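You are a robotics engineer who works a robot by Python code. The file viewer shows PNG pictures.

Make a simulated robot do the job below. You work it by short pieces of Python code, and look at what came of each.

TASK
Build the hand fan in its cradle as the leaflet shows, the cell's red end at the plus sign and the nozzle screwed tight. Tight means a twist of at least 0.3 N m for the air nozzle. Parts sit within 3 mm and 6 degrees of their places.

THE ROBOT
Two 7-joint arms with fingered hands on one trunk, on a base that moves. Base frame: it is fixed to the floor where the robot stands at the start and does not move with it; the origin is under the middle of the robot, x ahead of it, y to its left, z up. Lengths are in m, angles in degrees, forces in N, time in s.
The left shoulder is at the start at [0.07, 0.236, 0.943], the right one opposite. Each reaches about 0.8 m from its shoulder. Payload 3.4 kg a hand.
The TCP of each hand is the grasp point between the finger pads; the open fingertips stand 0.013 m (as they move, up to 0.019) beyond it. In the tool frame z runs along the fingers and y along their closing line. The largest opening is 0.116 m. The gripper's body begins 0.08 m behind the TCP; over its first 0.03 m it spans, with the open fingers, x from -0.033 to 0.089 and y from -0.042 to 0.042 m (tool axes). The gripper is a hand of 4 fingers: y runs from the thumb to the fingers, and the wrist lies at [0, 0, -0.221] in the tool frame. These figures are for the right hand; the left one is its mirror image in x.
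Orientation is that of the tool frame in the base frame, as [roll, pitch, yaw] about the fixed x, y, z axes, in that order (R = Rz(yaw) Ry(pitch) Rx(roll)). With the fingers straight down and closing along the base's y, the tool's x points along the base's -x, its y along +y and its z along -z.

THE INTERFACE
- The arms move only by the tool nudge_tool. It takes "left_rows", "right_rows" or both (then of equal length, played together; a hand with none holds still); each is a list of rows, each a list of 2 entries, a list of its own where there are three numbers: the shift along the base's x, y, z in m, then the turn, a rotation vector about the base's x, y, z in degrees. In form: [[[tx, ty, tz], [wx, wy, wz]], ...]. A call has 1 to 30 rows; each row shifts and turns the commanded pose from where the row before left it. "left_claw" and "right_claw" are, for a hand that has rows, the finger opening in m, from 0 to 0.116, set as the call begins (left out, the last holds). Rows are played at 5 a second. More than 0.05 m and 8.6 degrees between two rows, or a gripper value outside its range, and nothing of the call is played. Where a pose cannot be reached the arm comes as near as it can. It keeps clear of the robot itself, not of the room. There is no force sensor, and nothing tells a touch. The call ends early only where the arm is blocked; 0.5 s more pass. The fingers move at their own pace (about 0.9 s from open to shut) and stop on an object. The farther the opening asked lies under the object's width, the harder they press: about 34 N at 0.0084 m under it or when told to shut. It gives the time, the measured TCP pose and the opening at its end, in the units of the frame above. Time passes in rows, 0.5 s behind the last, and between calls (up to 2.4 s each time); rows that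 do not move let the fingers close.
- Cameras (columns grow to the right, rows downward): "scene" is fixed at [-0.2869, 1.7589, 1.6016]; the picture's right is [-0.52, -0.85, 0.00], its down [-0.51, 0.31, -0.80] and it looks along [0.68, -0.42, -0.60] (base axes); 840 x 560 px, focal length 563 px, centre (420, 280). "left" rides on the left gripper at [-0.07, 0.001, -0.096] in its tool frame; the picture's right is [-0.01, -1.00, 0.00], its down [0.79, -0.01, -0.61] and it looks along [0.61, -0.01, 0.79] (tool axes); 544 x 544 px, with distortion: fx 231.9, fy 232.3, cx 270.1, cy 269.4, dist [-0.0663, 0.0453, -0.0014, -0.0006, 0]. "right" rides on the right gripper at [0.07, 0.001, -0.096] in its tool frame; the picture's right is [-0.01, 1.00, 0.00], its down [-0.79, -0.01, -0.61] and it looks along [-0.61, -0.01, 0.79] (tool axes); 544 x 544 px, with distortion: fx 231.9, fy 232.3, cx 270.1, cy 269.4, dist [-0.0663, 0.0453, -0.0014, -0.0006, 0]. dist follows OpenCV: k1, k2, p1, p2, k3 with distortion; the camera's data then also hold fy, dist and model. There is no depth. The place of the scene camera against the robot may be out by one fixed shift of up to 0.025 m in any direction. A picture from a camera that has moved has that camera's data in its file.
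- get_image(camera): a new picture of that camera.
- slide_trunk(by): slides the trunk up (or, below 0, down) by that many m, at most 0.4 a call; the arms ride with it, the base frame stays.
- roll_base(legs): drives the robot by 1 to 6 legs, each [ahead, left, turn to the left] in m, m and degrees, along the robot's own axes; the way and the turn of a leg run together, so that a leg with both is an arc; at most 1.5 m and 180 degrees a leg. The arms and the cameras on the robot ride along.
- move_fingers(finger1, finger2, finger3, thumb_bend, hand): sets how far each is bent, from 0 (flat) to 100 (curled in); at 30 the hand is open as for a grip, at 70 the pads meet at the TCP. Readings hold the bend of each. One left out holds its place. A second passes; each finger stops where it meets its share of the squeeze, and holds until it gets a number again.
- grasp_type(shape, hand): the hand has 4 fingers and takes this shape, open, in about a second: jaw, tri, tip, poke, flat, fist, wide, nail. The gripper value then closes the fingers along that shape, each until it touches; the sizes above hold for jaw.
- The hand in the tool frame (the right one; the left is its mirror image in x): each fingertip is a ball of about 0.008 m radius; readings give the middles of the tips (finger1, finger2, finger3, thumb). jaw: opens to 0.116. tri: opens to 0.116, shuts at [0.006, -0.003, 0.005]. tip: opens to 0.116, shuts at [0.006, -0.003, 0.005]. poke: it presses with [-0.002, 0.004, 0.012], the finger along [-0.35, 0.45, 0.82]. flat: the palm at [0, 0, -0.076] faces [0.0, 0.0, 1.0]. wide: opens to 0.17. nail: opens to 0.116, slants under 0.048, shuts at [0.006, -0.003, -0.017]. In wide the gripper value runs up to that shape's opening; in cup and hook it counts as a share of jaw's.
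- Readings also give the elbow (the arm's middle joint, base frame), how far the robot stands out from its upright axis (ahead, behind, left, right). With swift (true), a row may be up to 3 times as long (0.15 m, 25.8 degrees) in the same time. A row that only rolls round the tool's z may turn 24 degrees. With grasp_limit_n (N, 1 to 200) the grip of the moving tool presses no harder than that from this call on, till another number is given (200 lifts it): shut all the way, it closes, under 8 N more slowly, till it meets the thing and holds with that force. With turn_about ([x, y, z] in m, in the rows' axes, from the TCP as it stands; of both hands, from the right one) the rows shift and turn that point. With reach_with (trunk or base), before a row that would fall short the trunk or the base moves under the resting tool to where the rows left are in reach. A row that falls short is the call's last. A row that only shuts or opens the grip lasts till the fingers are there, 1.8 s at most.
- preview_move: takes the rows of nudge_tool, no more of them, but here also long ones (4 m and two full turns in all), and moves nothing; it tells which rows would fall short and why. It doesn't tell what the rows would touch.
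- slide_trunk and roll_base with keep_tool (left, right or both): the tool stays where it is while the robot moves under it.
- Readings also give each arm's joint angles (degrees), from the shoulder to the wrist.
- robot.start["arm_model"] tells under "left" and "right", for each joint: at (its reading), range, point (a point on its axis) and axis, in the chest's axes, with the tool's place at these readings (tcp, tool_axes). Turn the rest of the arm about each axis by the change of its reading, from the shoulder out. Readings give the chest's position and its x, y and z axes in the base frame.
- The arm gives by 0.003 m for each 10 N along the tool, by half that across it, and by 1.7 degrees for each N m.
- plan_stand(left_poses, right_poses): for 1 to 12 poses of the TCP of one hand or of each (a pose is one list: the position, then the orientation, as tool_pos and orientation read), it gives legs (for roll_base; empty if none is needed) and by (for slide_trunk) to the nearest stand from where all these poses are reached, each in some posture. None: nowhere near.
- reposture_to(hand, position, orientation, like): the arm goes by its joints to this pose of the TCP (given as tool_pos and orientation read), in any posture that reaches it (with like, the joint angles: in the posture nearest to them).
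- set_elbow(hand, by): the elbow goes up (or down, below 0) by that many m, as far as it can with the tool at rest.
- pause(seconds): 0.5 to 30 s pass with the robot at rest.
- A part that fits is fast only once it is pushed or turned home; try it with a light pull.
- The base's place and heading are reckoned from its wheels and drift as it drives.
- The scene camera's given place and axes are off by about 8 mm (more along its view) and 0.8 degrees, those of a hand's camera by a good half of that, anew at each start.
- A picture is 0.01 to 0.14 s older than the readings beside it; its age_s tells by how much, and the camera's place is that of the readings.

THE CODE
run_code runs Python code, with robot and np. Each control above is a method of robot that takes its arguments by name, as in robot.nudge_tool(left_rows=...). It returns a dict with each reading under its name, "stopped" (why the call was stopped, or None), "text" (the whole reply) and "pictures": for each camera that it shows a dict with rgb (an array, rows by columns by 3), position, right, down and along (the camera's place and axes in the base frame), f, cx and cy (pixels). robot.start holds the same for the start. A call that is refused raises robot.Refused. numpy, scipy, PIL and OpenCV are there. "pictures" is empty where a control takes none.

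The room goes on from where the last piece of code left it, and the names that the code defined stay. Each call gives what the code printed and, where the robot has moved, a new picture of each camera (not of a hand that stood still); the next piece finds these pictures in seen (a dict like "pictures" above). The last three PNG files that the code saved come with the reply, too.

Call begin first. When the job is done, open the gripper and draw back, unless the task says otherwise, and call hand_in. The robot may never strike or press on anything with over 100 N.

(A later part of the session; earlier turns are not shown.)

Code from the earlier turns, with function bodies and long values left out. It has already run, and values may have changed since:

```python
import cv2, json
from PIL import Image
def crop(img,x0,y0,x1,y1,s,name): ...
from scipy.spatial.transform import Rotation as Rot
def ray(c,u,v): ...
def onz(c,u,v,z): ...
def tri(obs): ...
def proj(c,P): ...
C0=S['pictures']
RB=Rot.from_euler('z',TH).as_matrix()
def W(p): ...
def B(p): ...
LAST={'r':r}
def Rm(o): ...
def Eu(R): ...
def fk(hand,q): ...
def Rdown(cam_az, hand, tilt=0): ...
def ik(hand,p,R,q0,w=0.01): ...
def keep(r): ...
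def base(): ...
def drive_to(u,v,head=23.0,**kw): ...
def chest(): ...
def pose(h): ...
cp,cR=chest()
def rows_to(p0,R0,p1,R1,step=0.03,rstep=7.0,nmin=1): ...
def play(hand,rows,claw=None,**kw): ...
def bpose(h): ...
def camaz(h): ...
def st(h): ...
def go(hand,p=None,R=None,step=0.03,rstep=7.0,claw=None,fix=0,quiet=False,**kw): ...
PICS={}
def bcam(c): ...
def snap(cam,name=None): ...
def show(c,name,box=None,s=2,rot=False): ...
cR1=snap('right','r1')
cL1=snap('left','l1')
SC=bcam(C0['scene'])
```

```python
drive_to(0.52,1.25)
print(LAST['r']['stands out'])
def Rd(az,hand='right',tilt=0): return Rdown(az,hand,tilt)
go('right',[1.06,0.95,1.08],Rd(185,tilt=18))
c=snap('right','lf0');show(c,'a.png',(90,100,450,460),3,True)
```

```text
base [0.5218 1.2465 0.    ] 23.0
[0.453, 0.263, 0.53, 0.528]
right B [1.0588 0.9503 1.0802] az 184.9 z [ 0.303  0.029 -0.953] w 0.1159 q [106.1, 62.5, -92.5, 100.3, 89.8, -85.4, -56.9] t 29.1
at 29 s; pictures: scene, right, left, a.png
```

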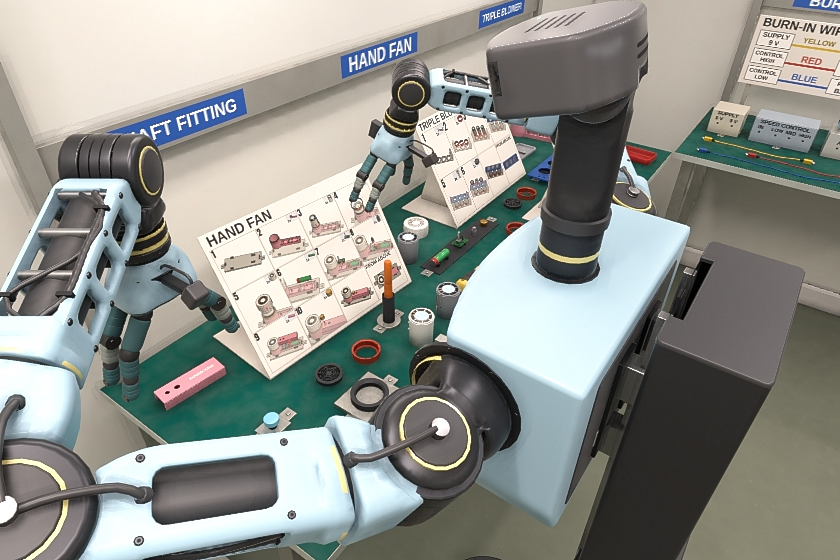

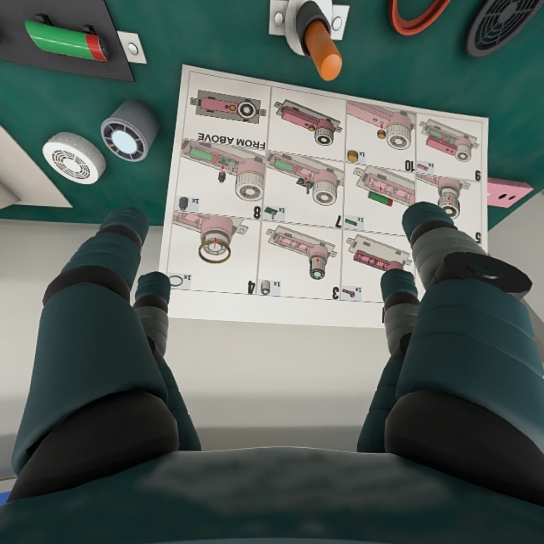

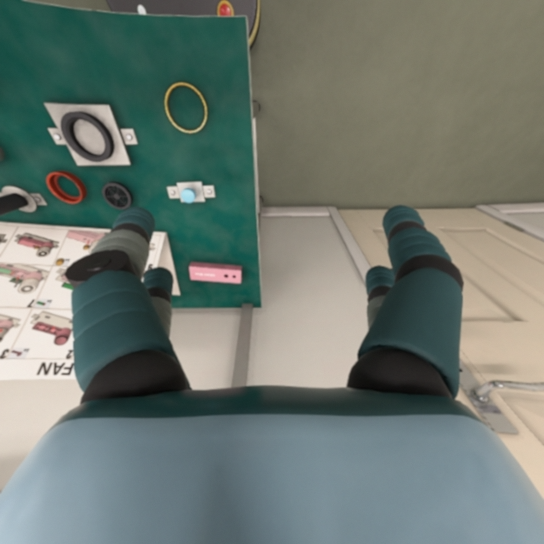

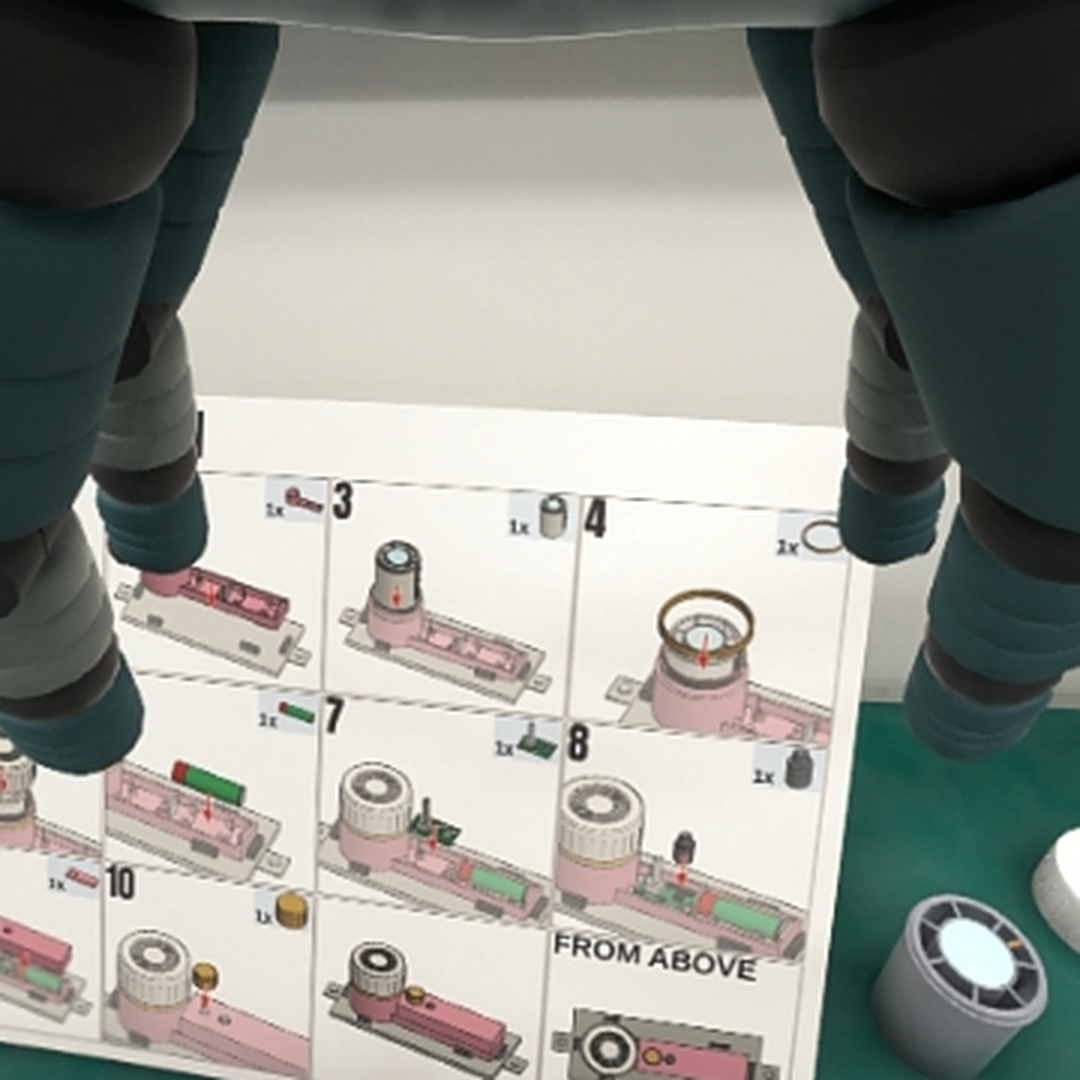

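```python
bR=onz(c,183,65,0.784);bL=onz(c,489,118,0.784);print(bR,bL)
LX=(bR-bL);LW=np.linalg.norm(LX);LX/=LW
tR=np.array([1.2239,0.8384,1.0459]);LY=tR-bR;LY-=LX*(LY@LX);LH=np.linalg.norm(LY);LY/=LH;print(LW,LH,LX,LY)
def rect(c,O,ex,ey,w,h,ppm):
    xs=np.arange(int(w*ppm))/ppm;ys=np.arange(int(h*ppm))/ppm
    X,Y=np.meshgrid(xs,ys);P=O+X[...,None]*ex+Y[...,None]*ey
    uv=proj(c,P.reshape(-1,3)).reshape(X.shape+(2,)).astype(np.float32)
    return cv2.remap(c['rgb'],uv[...,0],uv[...,1],cv2.INTER_CUBIC)
ims=[]
for i,v in enumerate((0.92,1.02,1.12)):
    go('right',[1.135+0.088*(v-0.92),v,1.015],Rd(175,tilt=12))
    c=snap('right','lf%d'%(i+1))
    x0=[0.19,0.09,0.0][i]
    Image.fromarray(rect(c,bL+LY*LH+LX*x0,LX,-LY,0.24,LH,4200)).save('abc'[i]+'.png')
```

```text
[1.0604 0.8423 0.784 ] [1.0893 1.268  0.784 ]
0.42673866048690956 0.30870185533443006 [-0.0678 -0.9977  0.    ] [ 0.5282 -0.0359  0.8484]
right B [1.1356 0.9178 1.0163] az 175.1 z [ 0.207 -0.019 -0.978] w 0.1159 q [97.7, 47.5, -94.5, 71.1, 88.5, -82.2, -61.2] t 30.5
right B [1.1456 1.0228 1.0148] az 175.1 z [ 0.208 -0.023 -0.978] w 0.1159 q [97.6, 35.0, -95.2, 70.2, 88.0, -82.1, -49.5] t 31.9
right B [1.1502 1.1174 1.0135] az 175.0 z [ 0.214 -0.019 -0.977] w 0.1159 q [97.4, 21.1, -95.3, 63.6, 88.1, -82.3, -42.1] t 33.4
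at 33 s; pictures: scene, right, a.png, b.png, c.png
```

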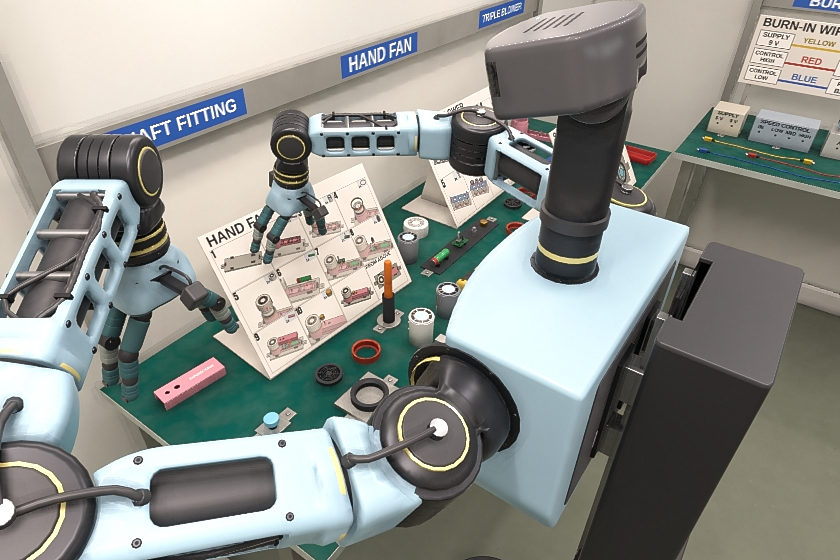

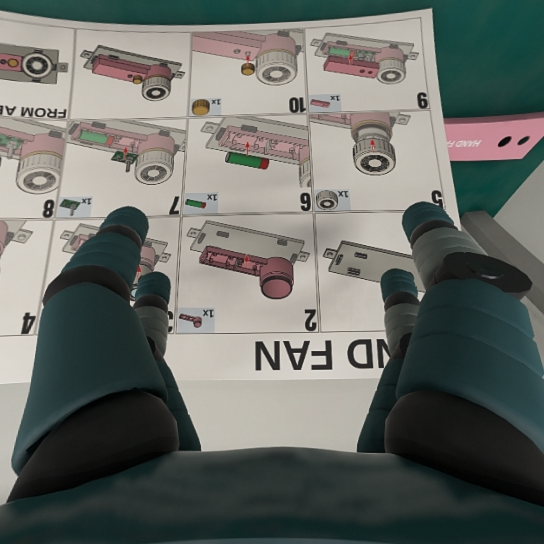

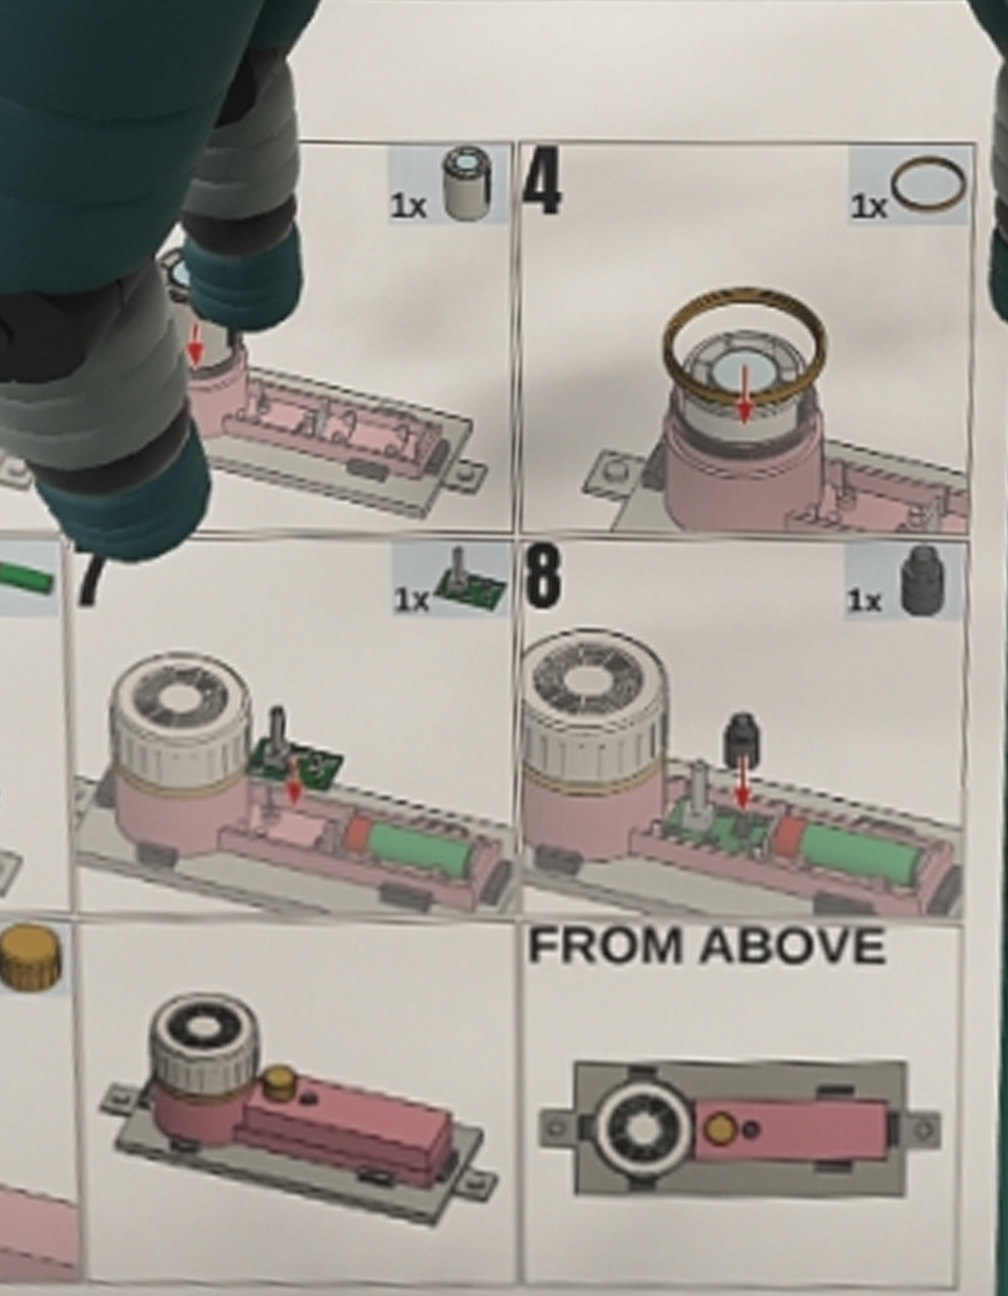

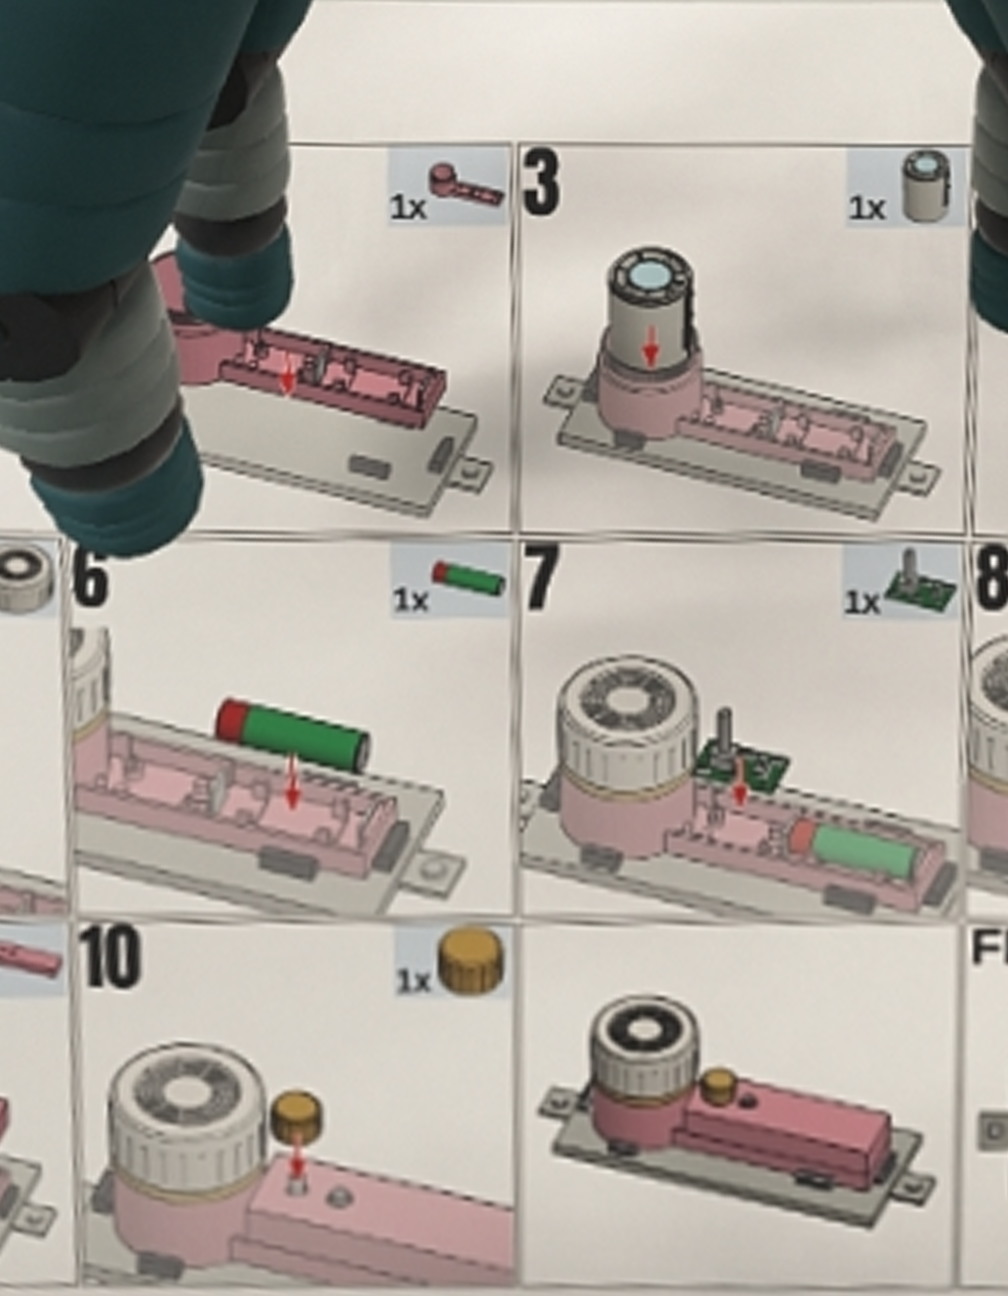

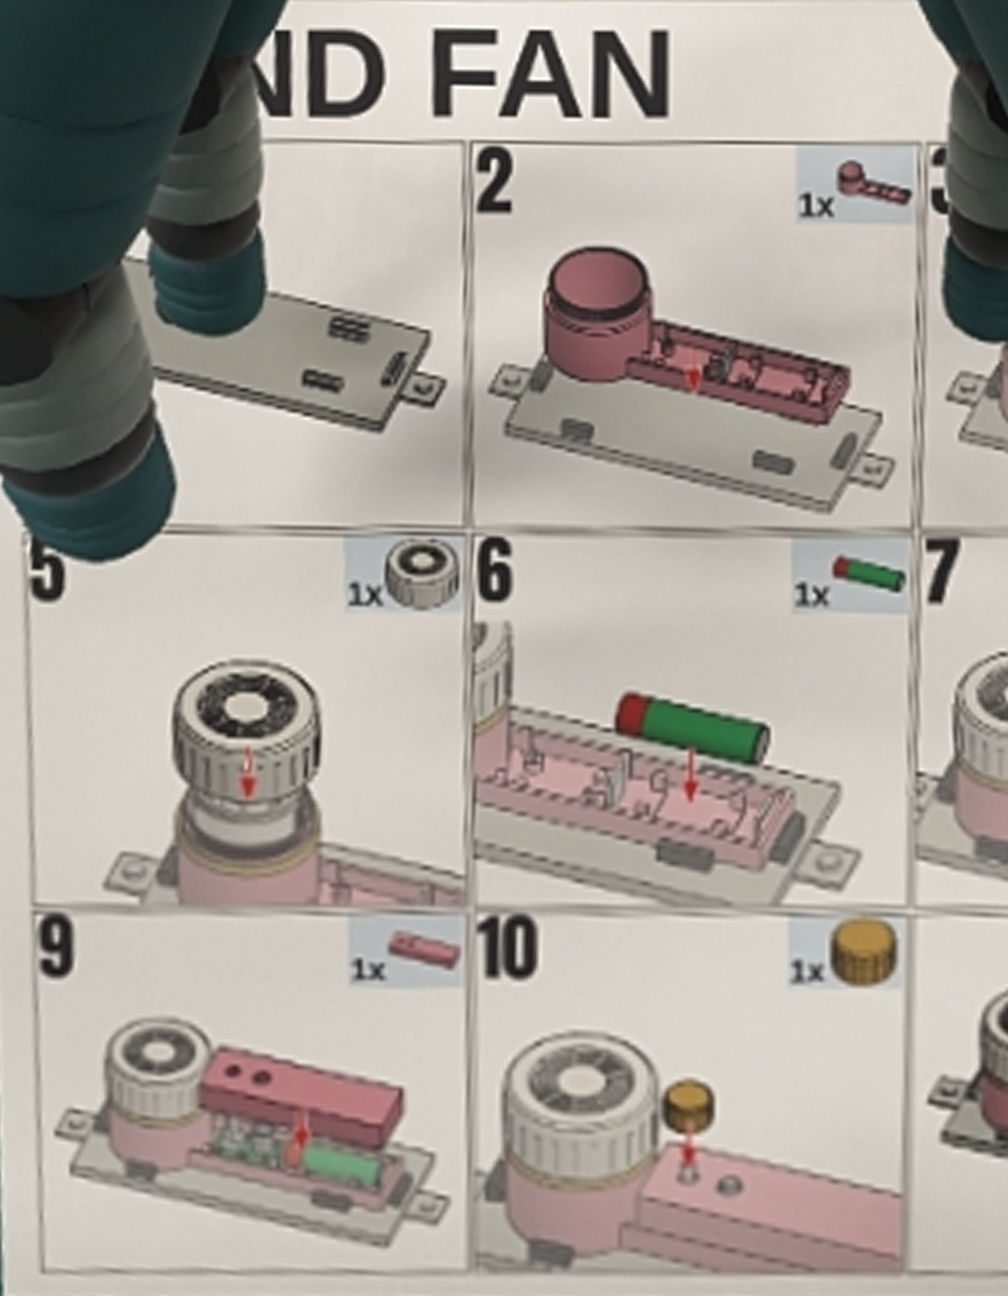

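```python
c=PICS['lf2'];Image.fromarray(rect(c,bL+LY*(LH-0.03)+LX*0.21,LX,-LY,0.11,0.10,10000)).save('a.png')
go('right',[1.05,1.05,1.05],Rd(180))
go('right',[0.93,0.94,1.0],Rd(180))
c=snap('right','mot1');show(c,'b.png',(100,60,440,400),3.5)
go('right',[1.08,0.70,1.0],Rd(180))
go('right',[1.10,0.70,0.93],Rd(180))
c=snap('right','mot2');show(c,'c.png',(100,30,440,370),3.5)
```

```text
right B [1.0513 1.0505 1.0487] az 180.1 z [ 0.002  0.003 -1.   ] w 0.1159 q [103.5, 40.2, -94.1, 85.2, 99.8, -95.1, -44.9] t 35.0
right B [0.9292 0.9384 0.9999] az 179.6 z [-0.005 -0.003 -1.   ] w 0.1159 q [100.4, 75.6, -95.5, 118.8, 94.4, -93.0, -46.3] t 36.7
right B [1.0807 0.7011 0.9995] az 180.3 z [-0.005  0.007 -1.   ] w 0.1159 q [95.4, 45.3, -96.8, 24.3, 94.6, -92.4, -111.4] t 39.2
right B [1.0866 0.7005 0.975 ] az 180.4 z [ 0.003  0.002 -1.   ] w 0.1159 q [91.3, 37.7, -96.7, 10.4, 96.1, -89.7, -117.5] t 40.2
at 40 s; pictures: scene, right, a.png, b.png, c.png
```

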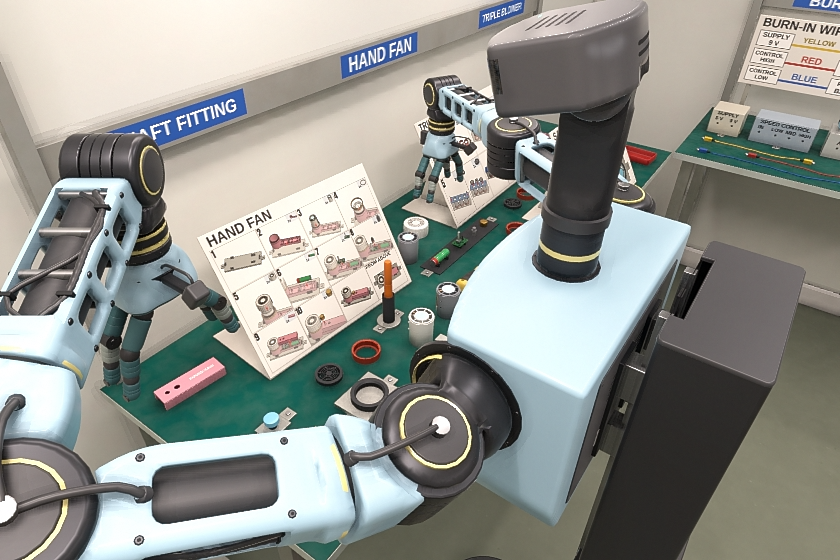

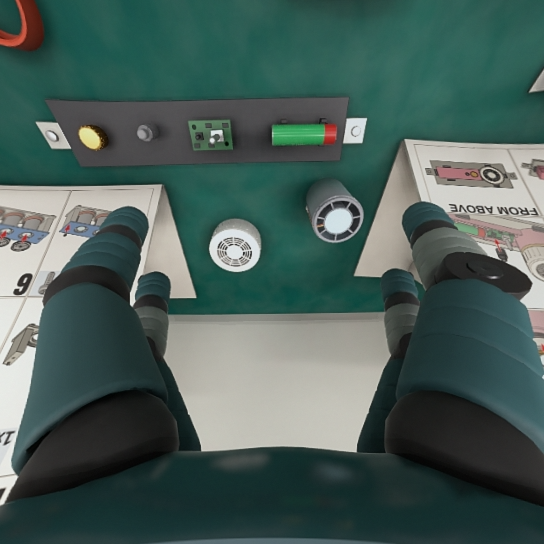

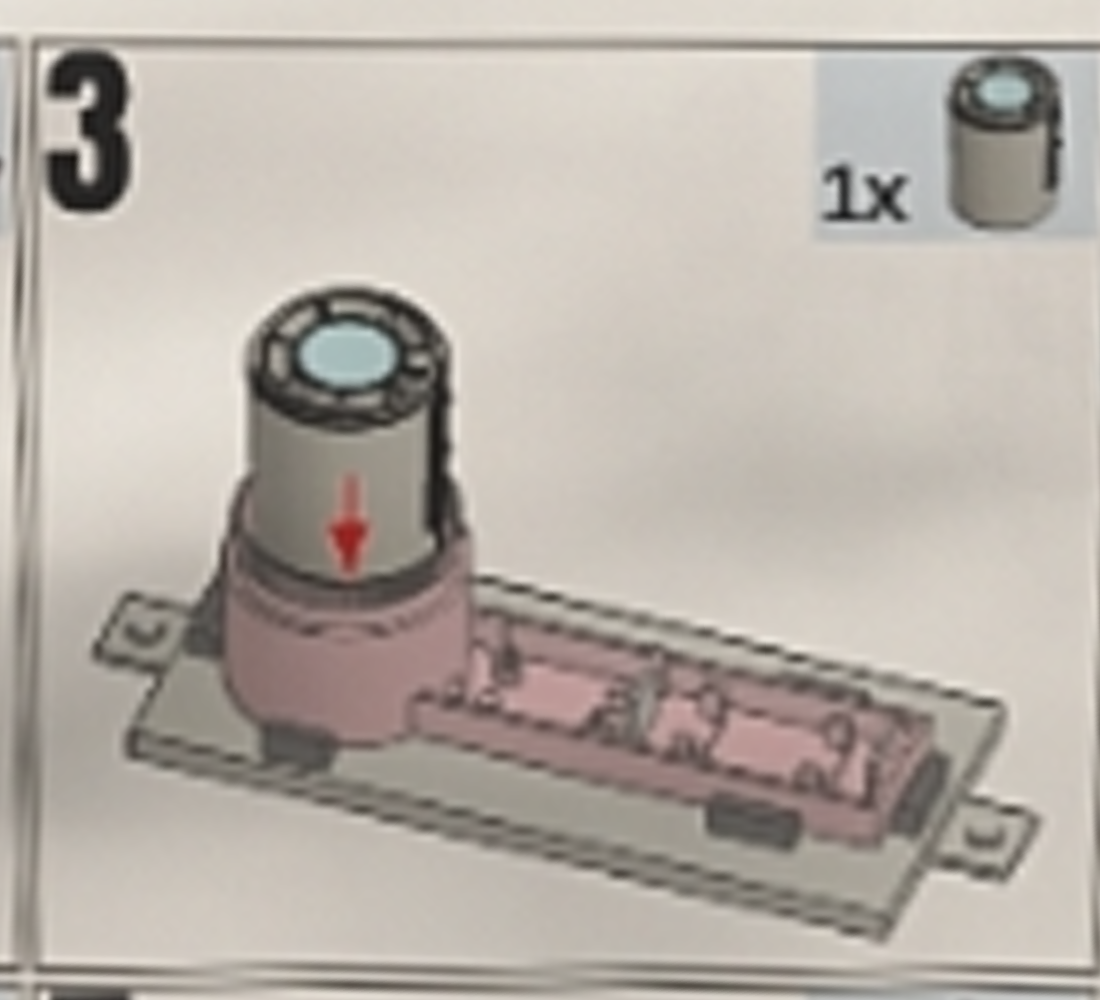

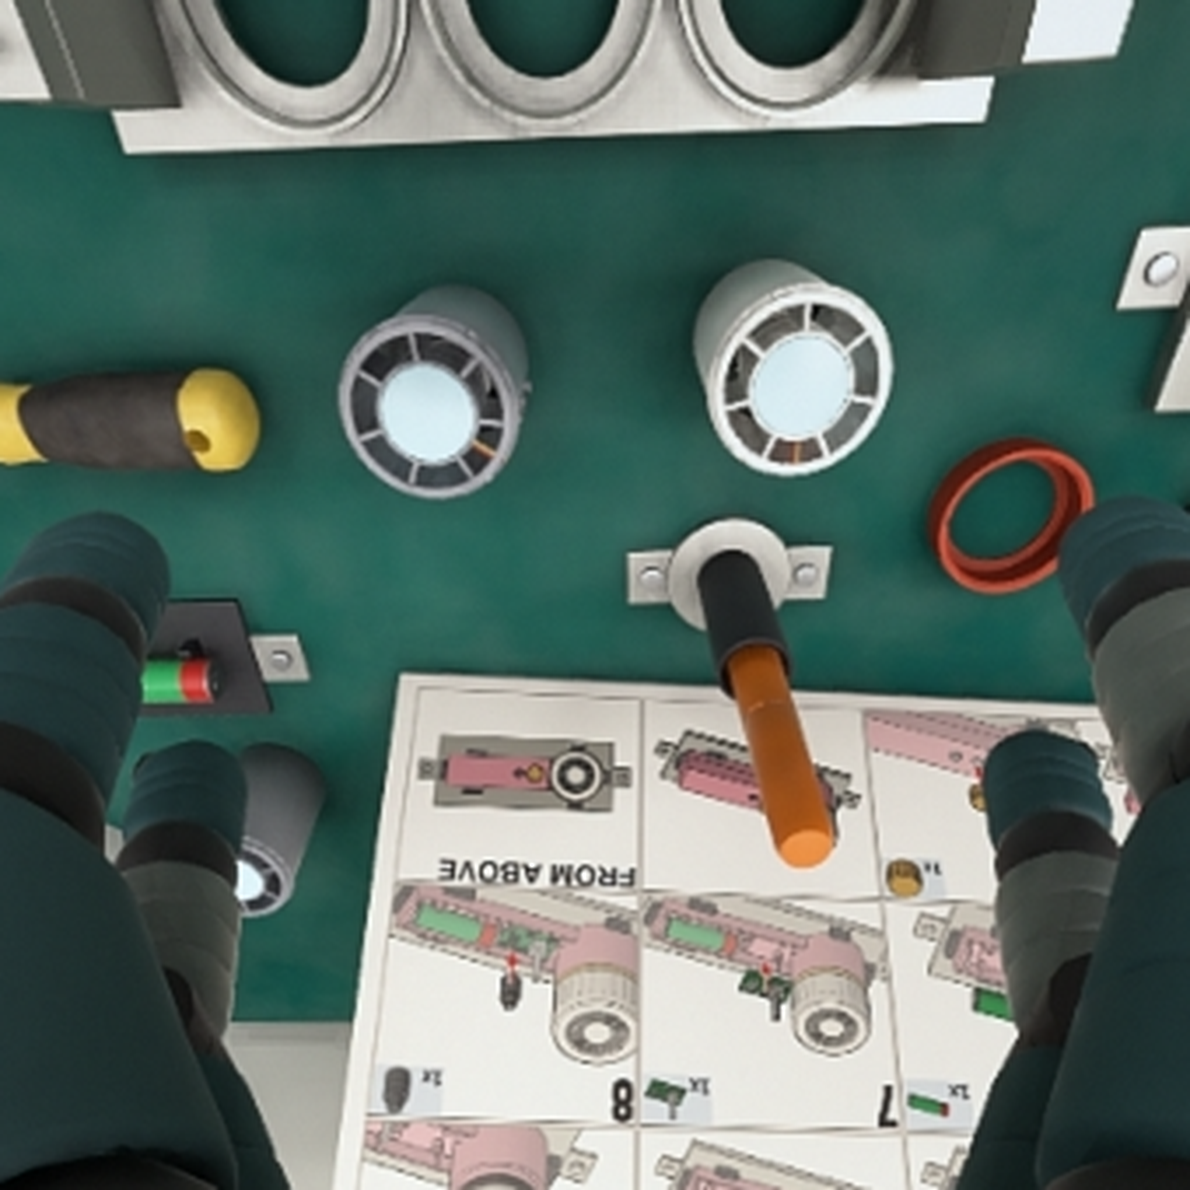

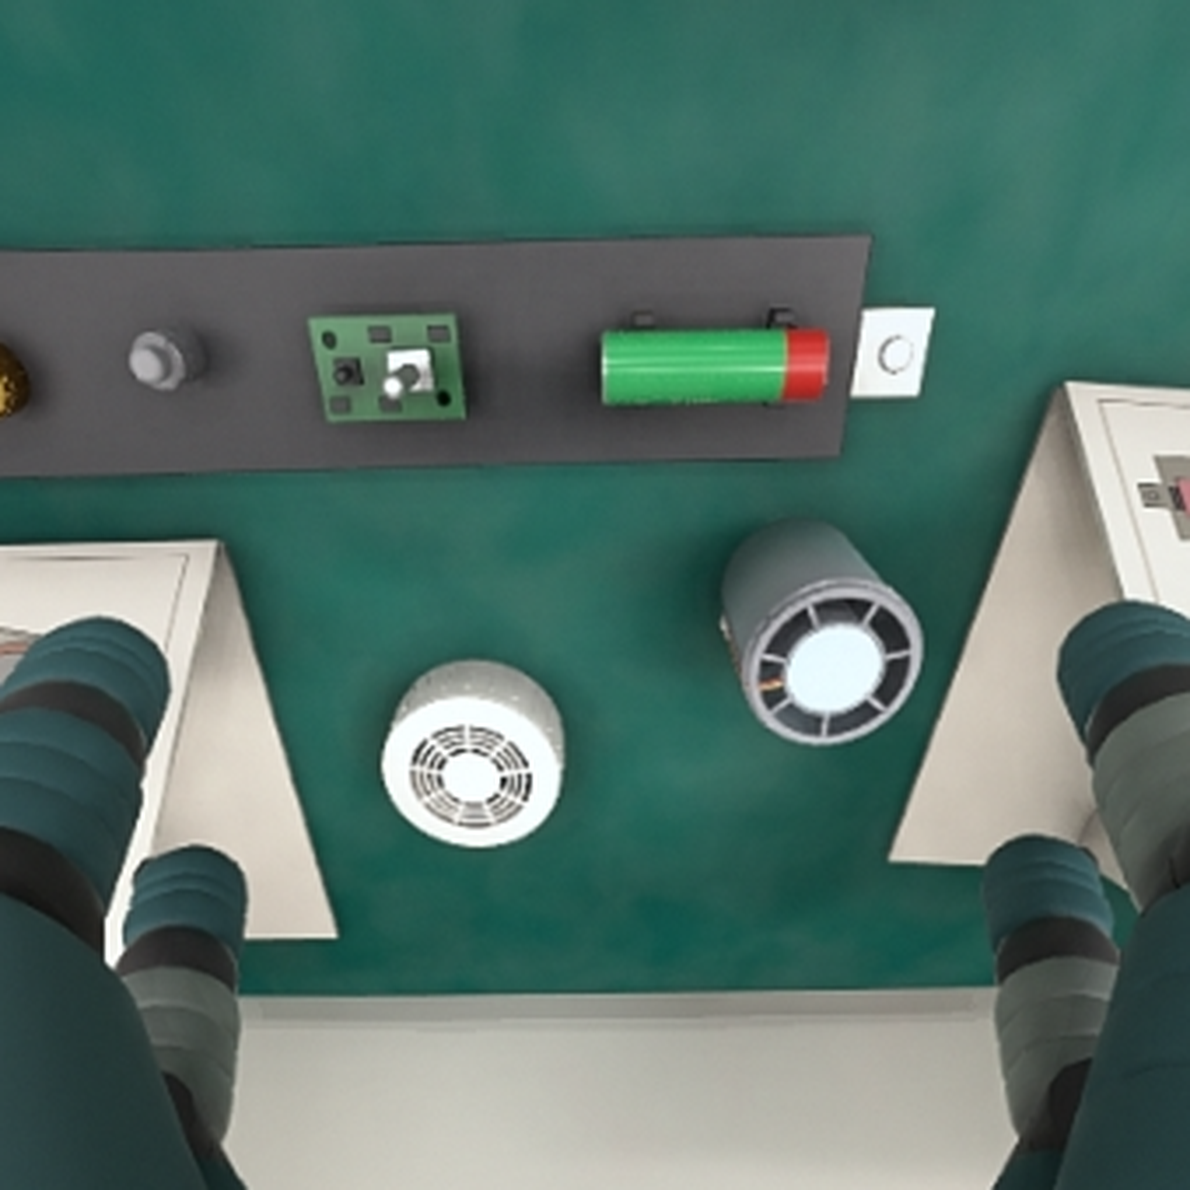

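```python
print(LAST['r']['text'][:400])
go('right',[1.0,0.78,1.02],Rd(180))
go('right',[0.92,1.0,1.13],Rd(180))
drive_to(0.52,0.62)
go('right',[1.0,0.36,1.13],Rd(180))
c=snap('right','tb');show(c,'a.png',(100,60,440,400),3.5,True)
c=snap('left','l2');show(c,'b.png',None,2,True)
```

```text
time_s: 40.2
left_tool_pos: [0.2659, 1.7403, 1.1418]
left_orientation: [179.9, 0.0, 22.9]
left_gripper_width: 0.1158
left_shape: jaw
left_bend: [30.0, 30.0, 30.0, 30.0]
left_fingertips: [[-0.0181, 0.0657, 0.0047], [0.0189, 0.0664, 0.0044], [0.0192, -0.0665, 0.0052], [-0.0188, -0.0662, 0.0048]]
left_joint angles: [114.3, 62.1, -86.4, 112.0, 110.8, -108.4, -36.4]
left_elbow: [0.005, 1.8617, 1.2574]

right B [0.9976 0.7812 1.0208] az 179.7 z [ 0.002 -0.003 -1.   ] w 0.1159 q [102.9, 74.1, -96.9, 84.8, 92.7, -95.6, -79.1] t 41.9
right B [0.9226 1.0016 1.1327] az 179.9 z [-0.002 -0.005 -1.   ] w 0.1159 q [114.9, 62.0, -88.0, 113.2, 110.7, -107.2, -35.2] t 44.2
base [0.5238 0.6334 0.    ] 23.7
right B [1.0014 0.3597 1.1282] az 180.2 z [-0.005 -0.    -1.   ] w 0.1159 q [111.0, 55.8, -88.9, 94.3, 103.7, -107.5, -48.9] t 49.1
at 49 s; pictures: scene, right, left, a.png, b.png
```

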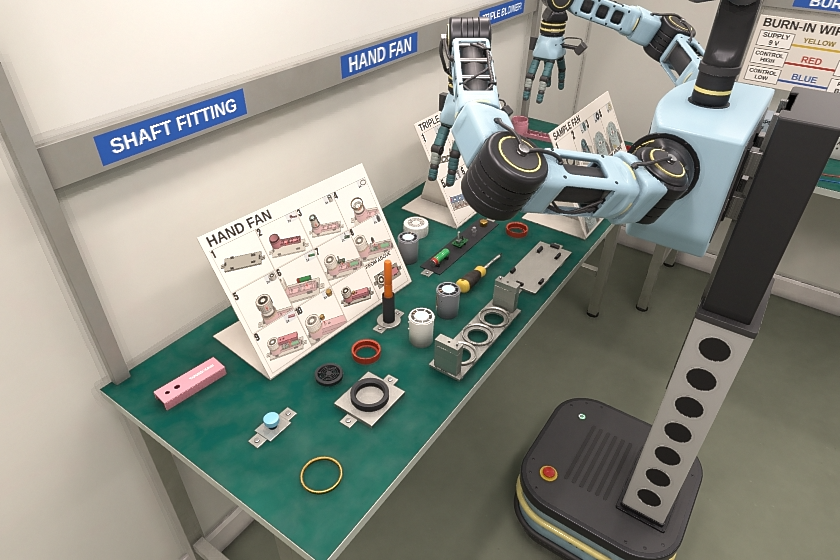

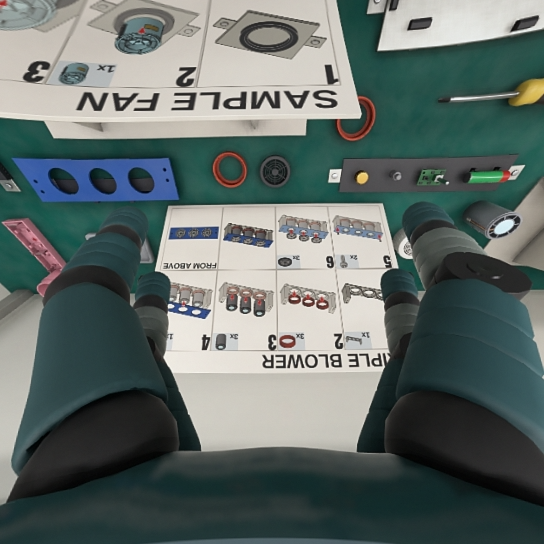

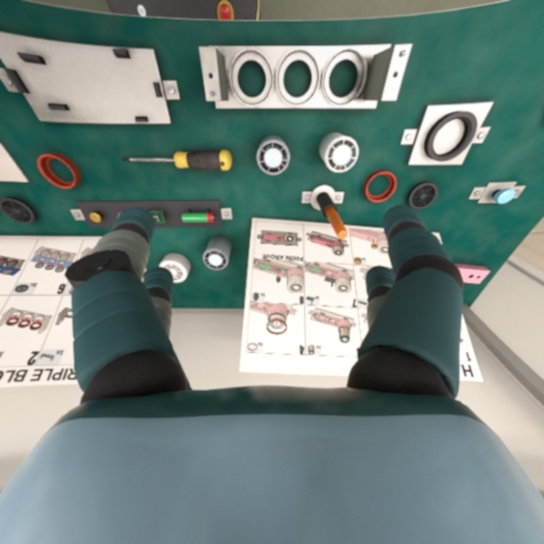

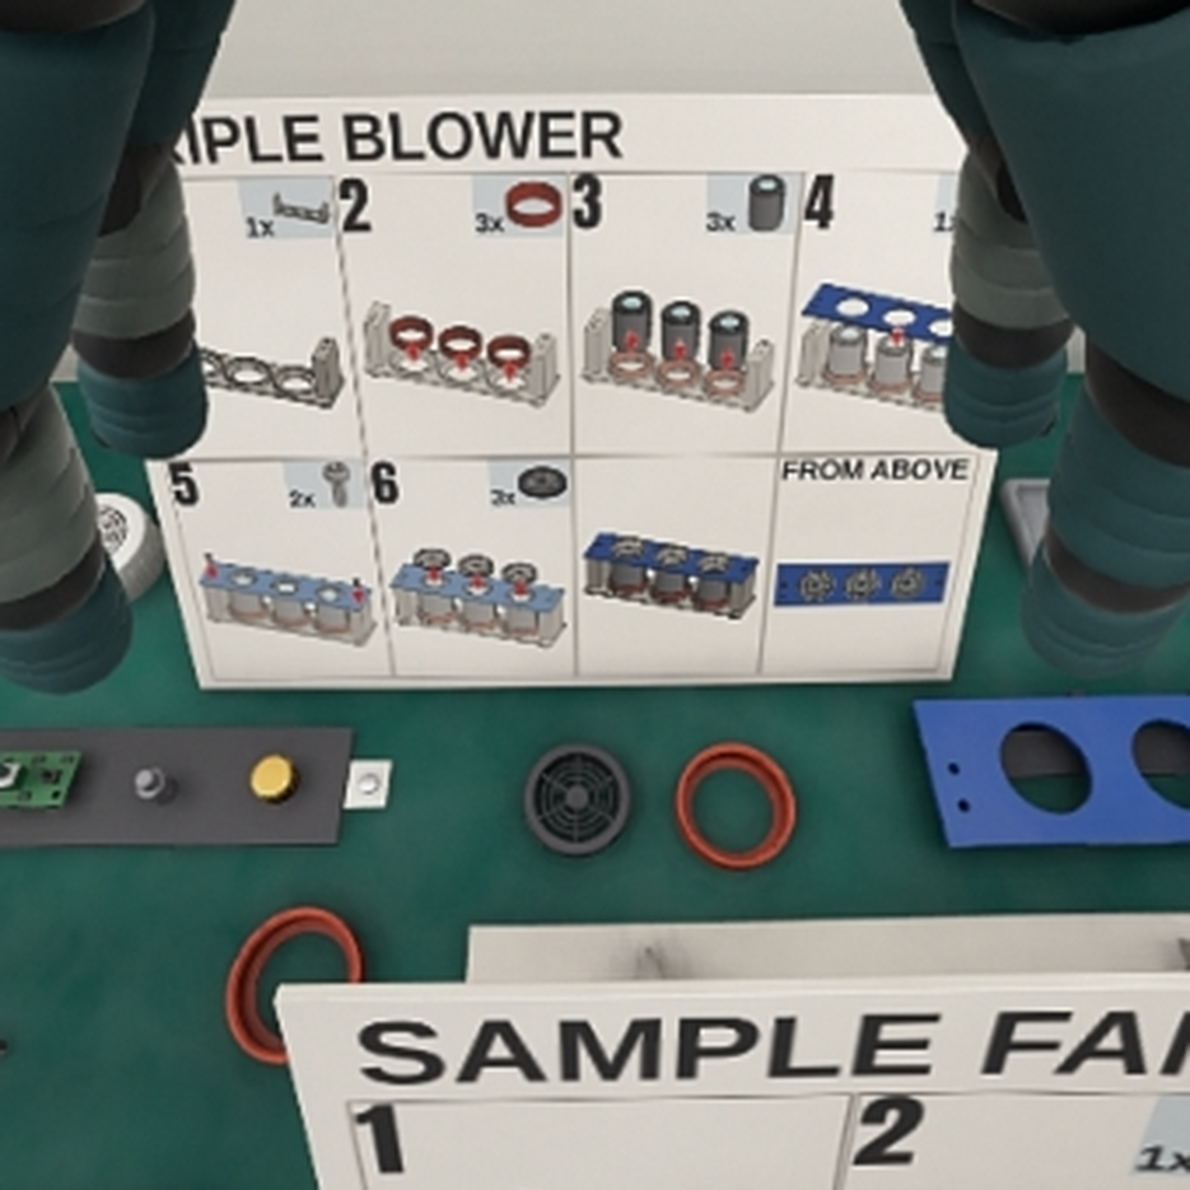

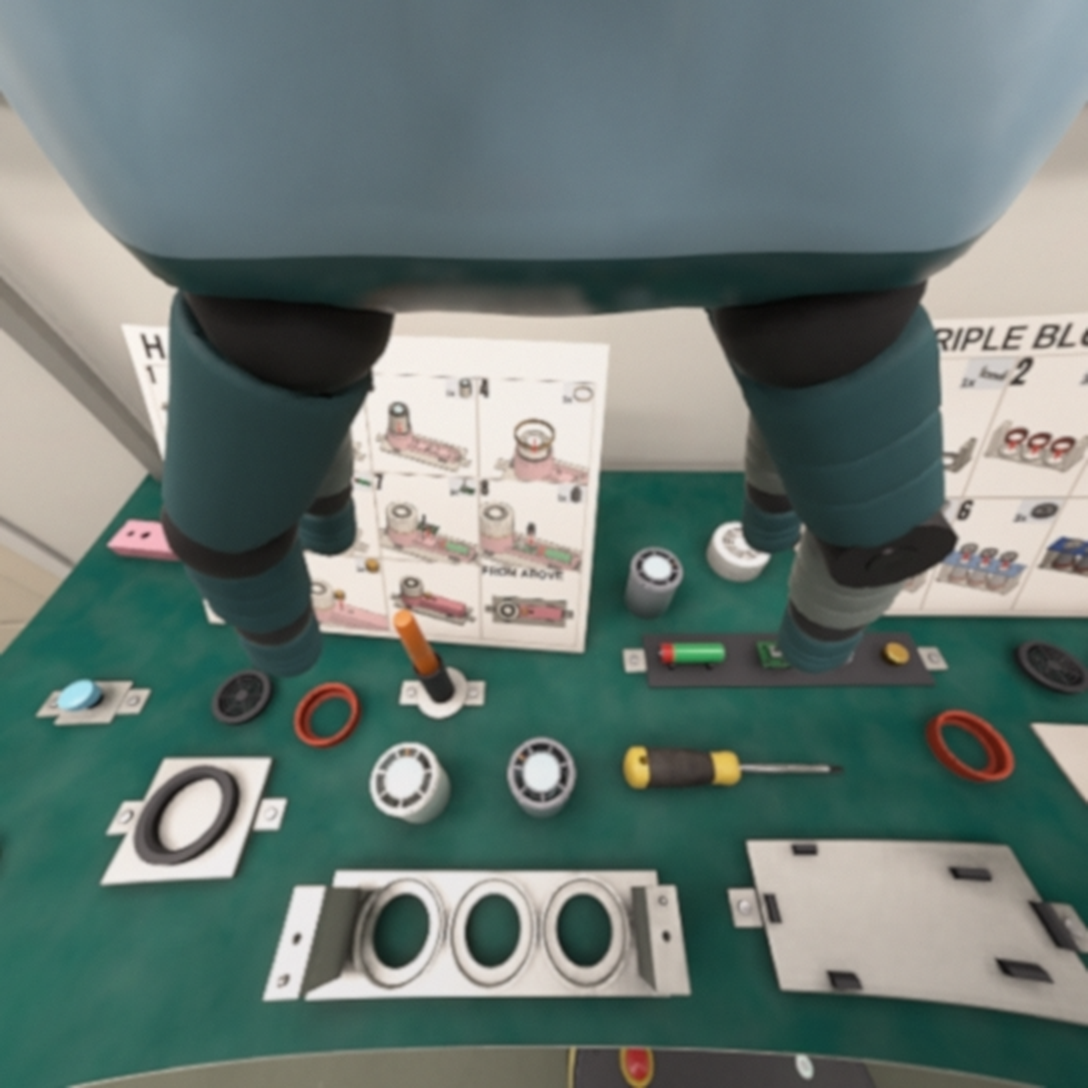

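```python
drive_to(0.52,0.20)
go('right',[1.02,-0.08,1.12],Rd(180))
c=snap('right','bd0');show(c,'a.png',(100,60,440,400),3.5)
print(LAST['r']['stands out'],B(LAST['r']['right_elbow']),B(LAST['r']['left_elbow']))
```

```text
base [0.5175 0.1954 0.    ] 23.8
right B [ 1.0168 -0.0799  1.1215] az 180.0 z [ 0.003  0.005 -1.   ] w 0.1159 q [109.3, 53.0, -89.2, 89.2, 101.7, -105.9, -51.2] t 53.1
[0.545, 0.263, 0.53, 0.502] [ 0.7689 -0.2383  1.2541] [0.7219 0.66   1.257 ]
at 53 s; pictures: scene, right, left, a.png
```

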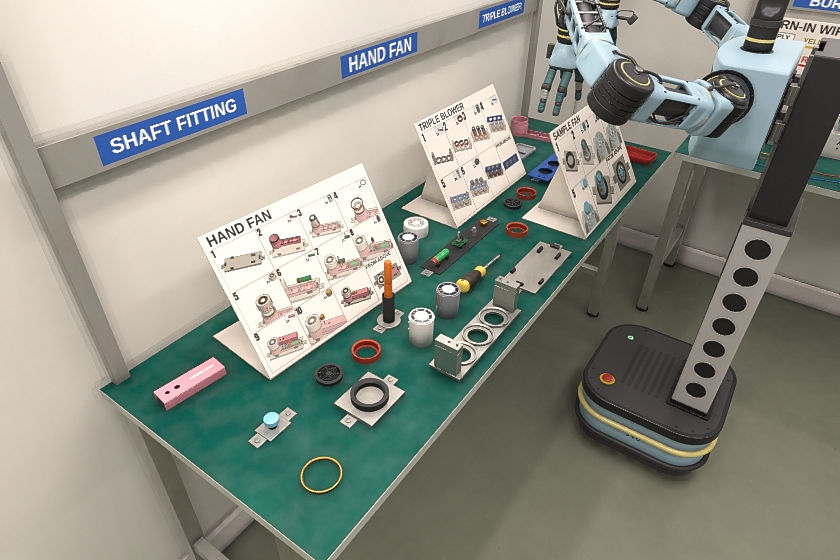

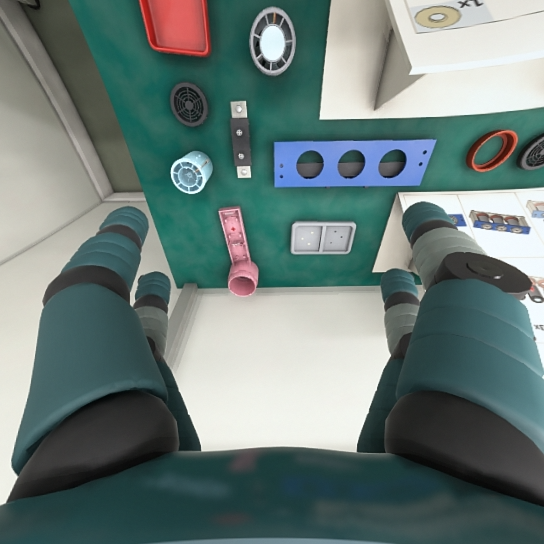

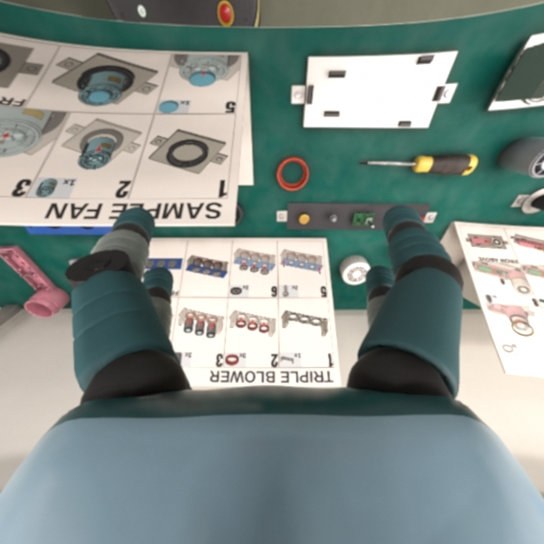

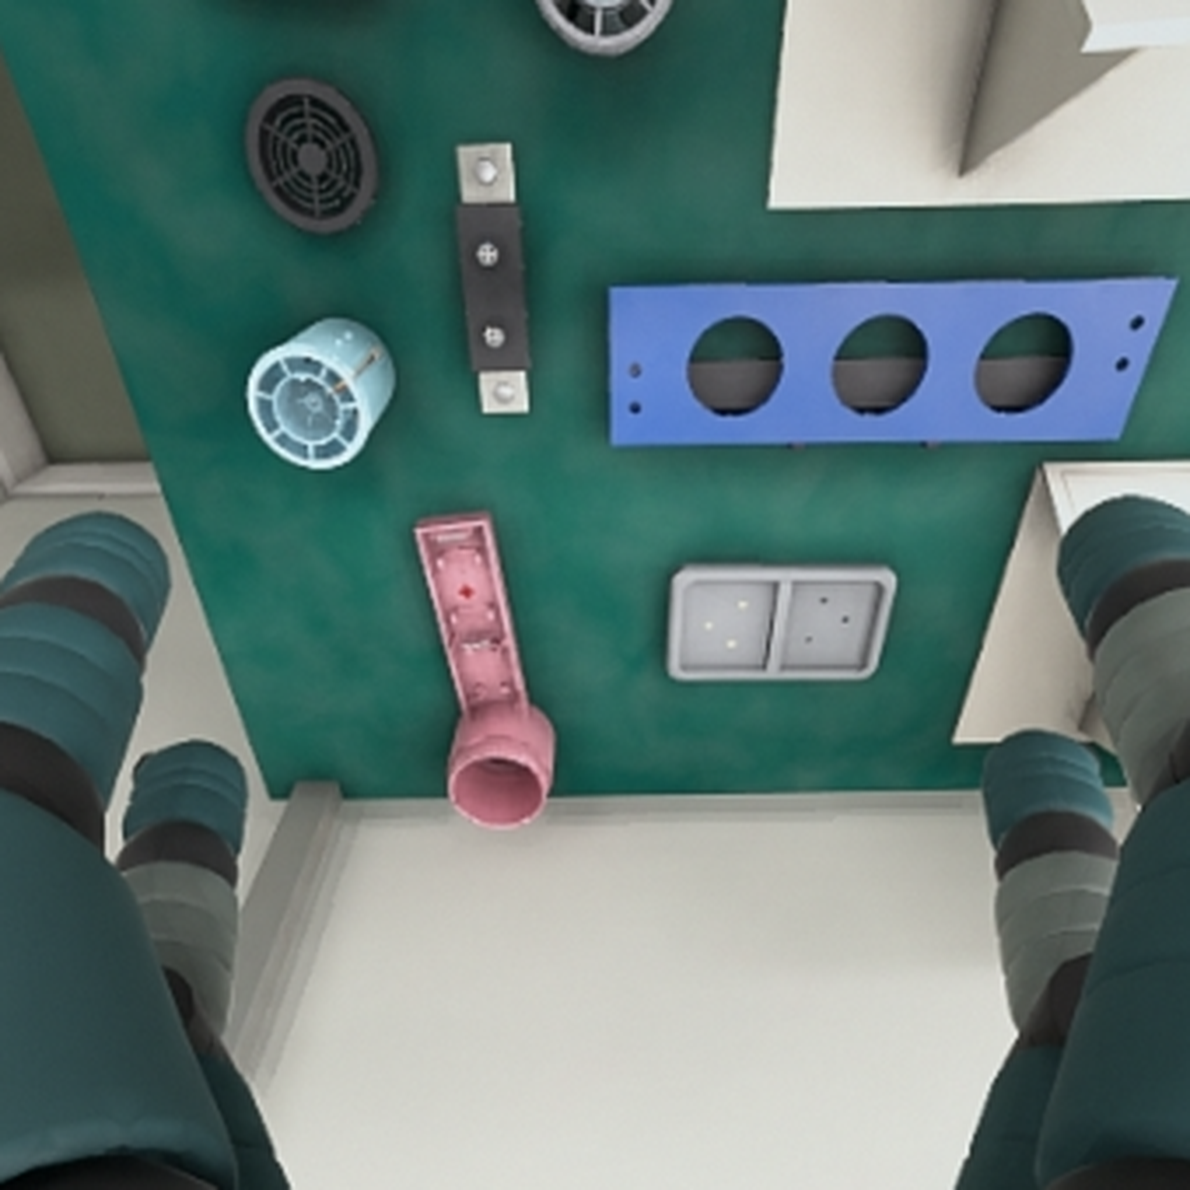

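```python
c=PICS['bd0']
for n,(u,v,z) in dict(h1=(219,209,0.797),h2=(240,207,0.797),cup=(242.5,286,0.83),back=(178,288,0.784),post=(190,284,0.784),blue=(187,176,0.83),edge=(130,150,0.784)).items(): print(n,onz(c,u,v,z))
print('cup',tri([(c,242.5,286),(SC,519,118)]))
print('legs',onz(SC,594,315,0),onz(SC,642,307,0))
print('post',onz(SC,122,382,0.784))
for u,v in ((53,190),(42,148),(300,100),(290,70)):
    o,d=ray(SC,u,v);print(o+d*(1.34-o[0])/d[0])
sc=bcam(seen['scene'])
show(sc,'a.png',(540,0,840,500),2.4)
for u,v in ((693,150),(760,172),(686,60)):
    o,d=ray(sc,u,v);print('chest',o+d*(0.195+0.14-o[1])/d[1])
```

```text
h1 [ 1.1266 -0.1776  0.797 ]
h2 [ 1.1231 -0.137   0.797 ]
cup [ 1.2937 -0.1428  0.83  ]
back [ 1.3403 -0.3149  0.784 ]
post [ 1.3271 -0.2811  0.784 ]
blue [ 1.0553 -0.2143  0.83  ]
edge [ 1.0234 -0.319   0.784 ]
cup (array([ 1.2996, -0.1424,  0.8335]), [0.00676534134577895, 0.006765341345778859])
legs [ 0.8995 -0.2596  0.    ] [ 0.7452 -0.4375  0.    ]
post [1.3426 1.4452 0.784 ]
[1.34   1.4226 1.1937]
[1.34   1.4135 1.2595]
[1.34   0.8922 1.1862]
[1.34   0.9092 1.2538]
chest [0.6234 0.335  1.0539]
chest [0.4737 0.335  1.039 ]
chest [0.6924 0.335  1.2487]
at 53 s; pictures: a.png
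```

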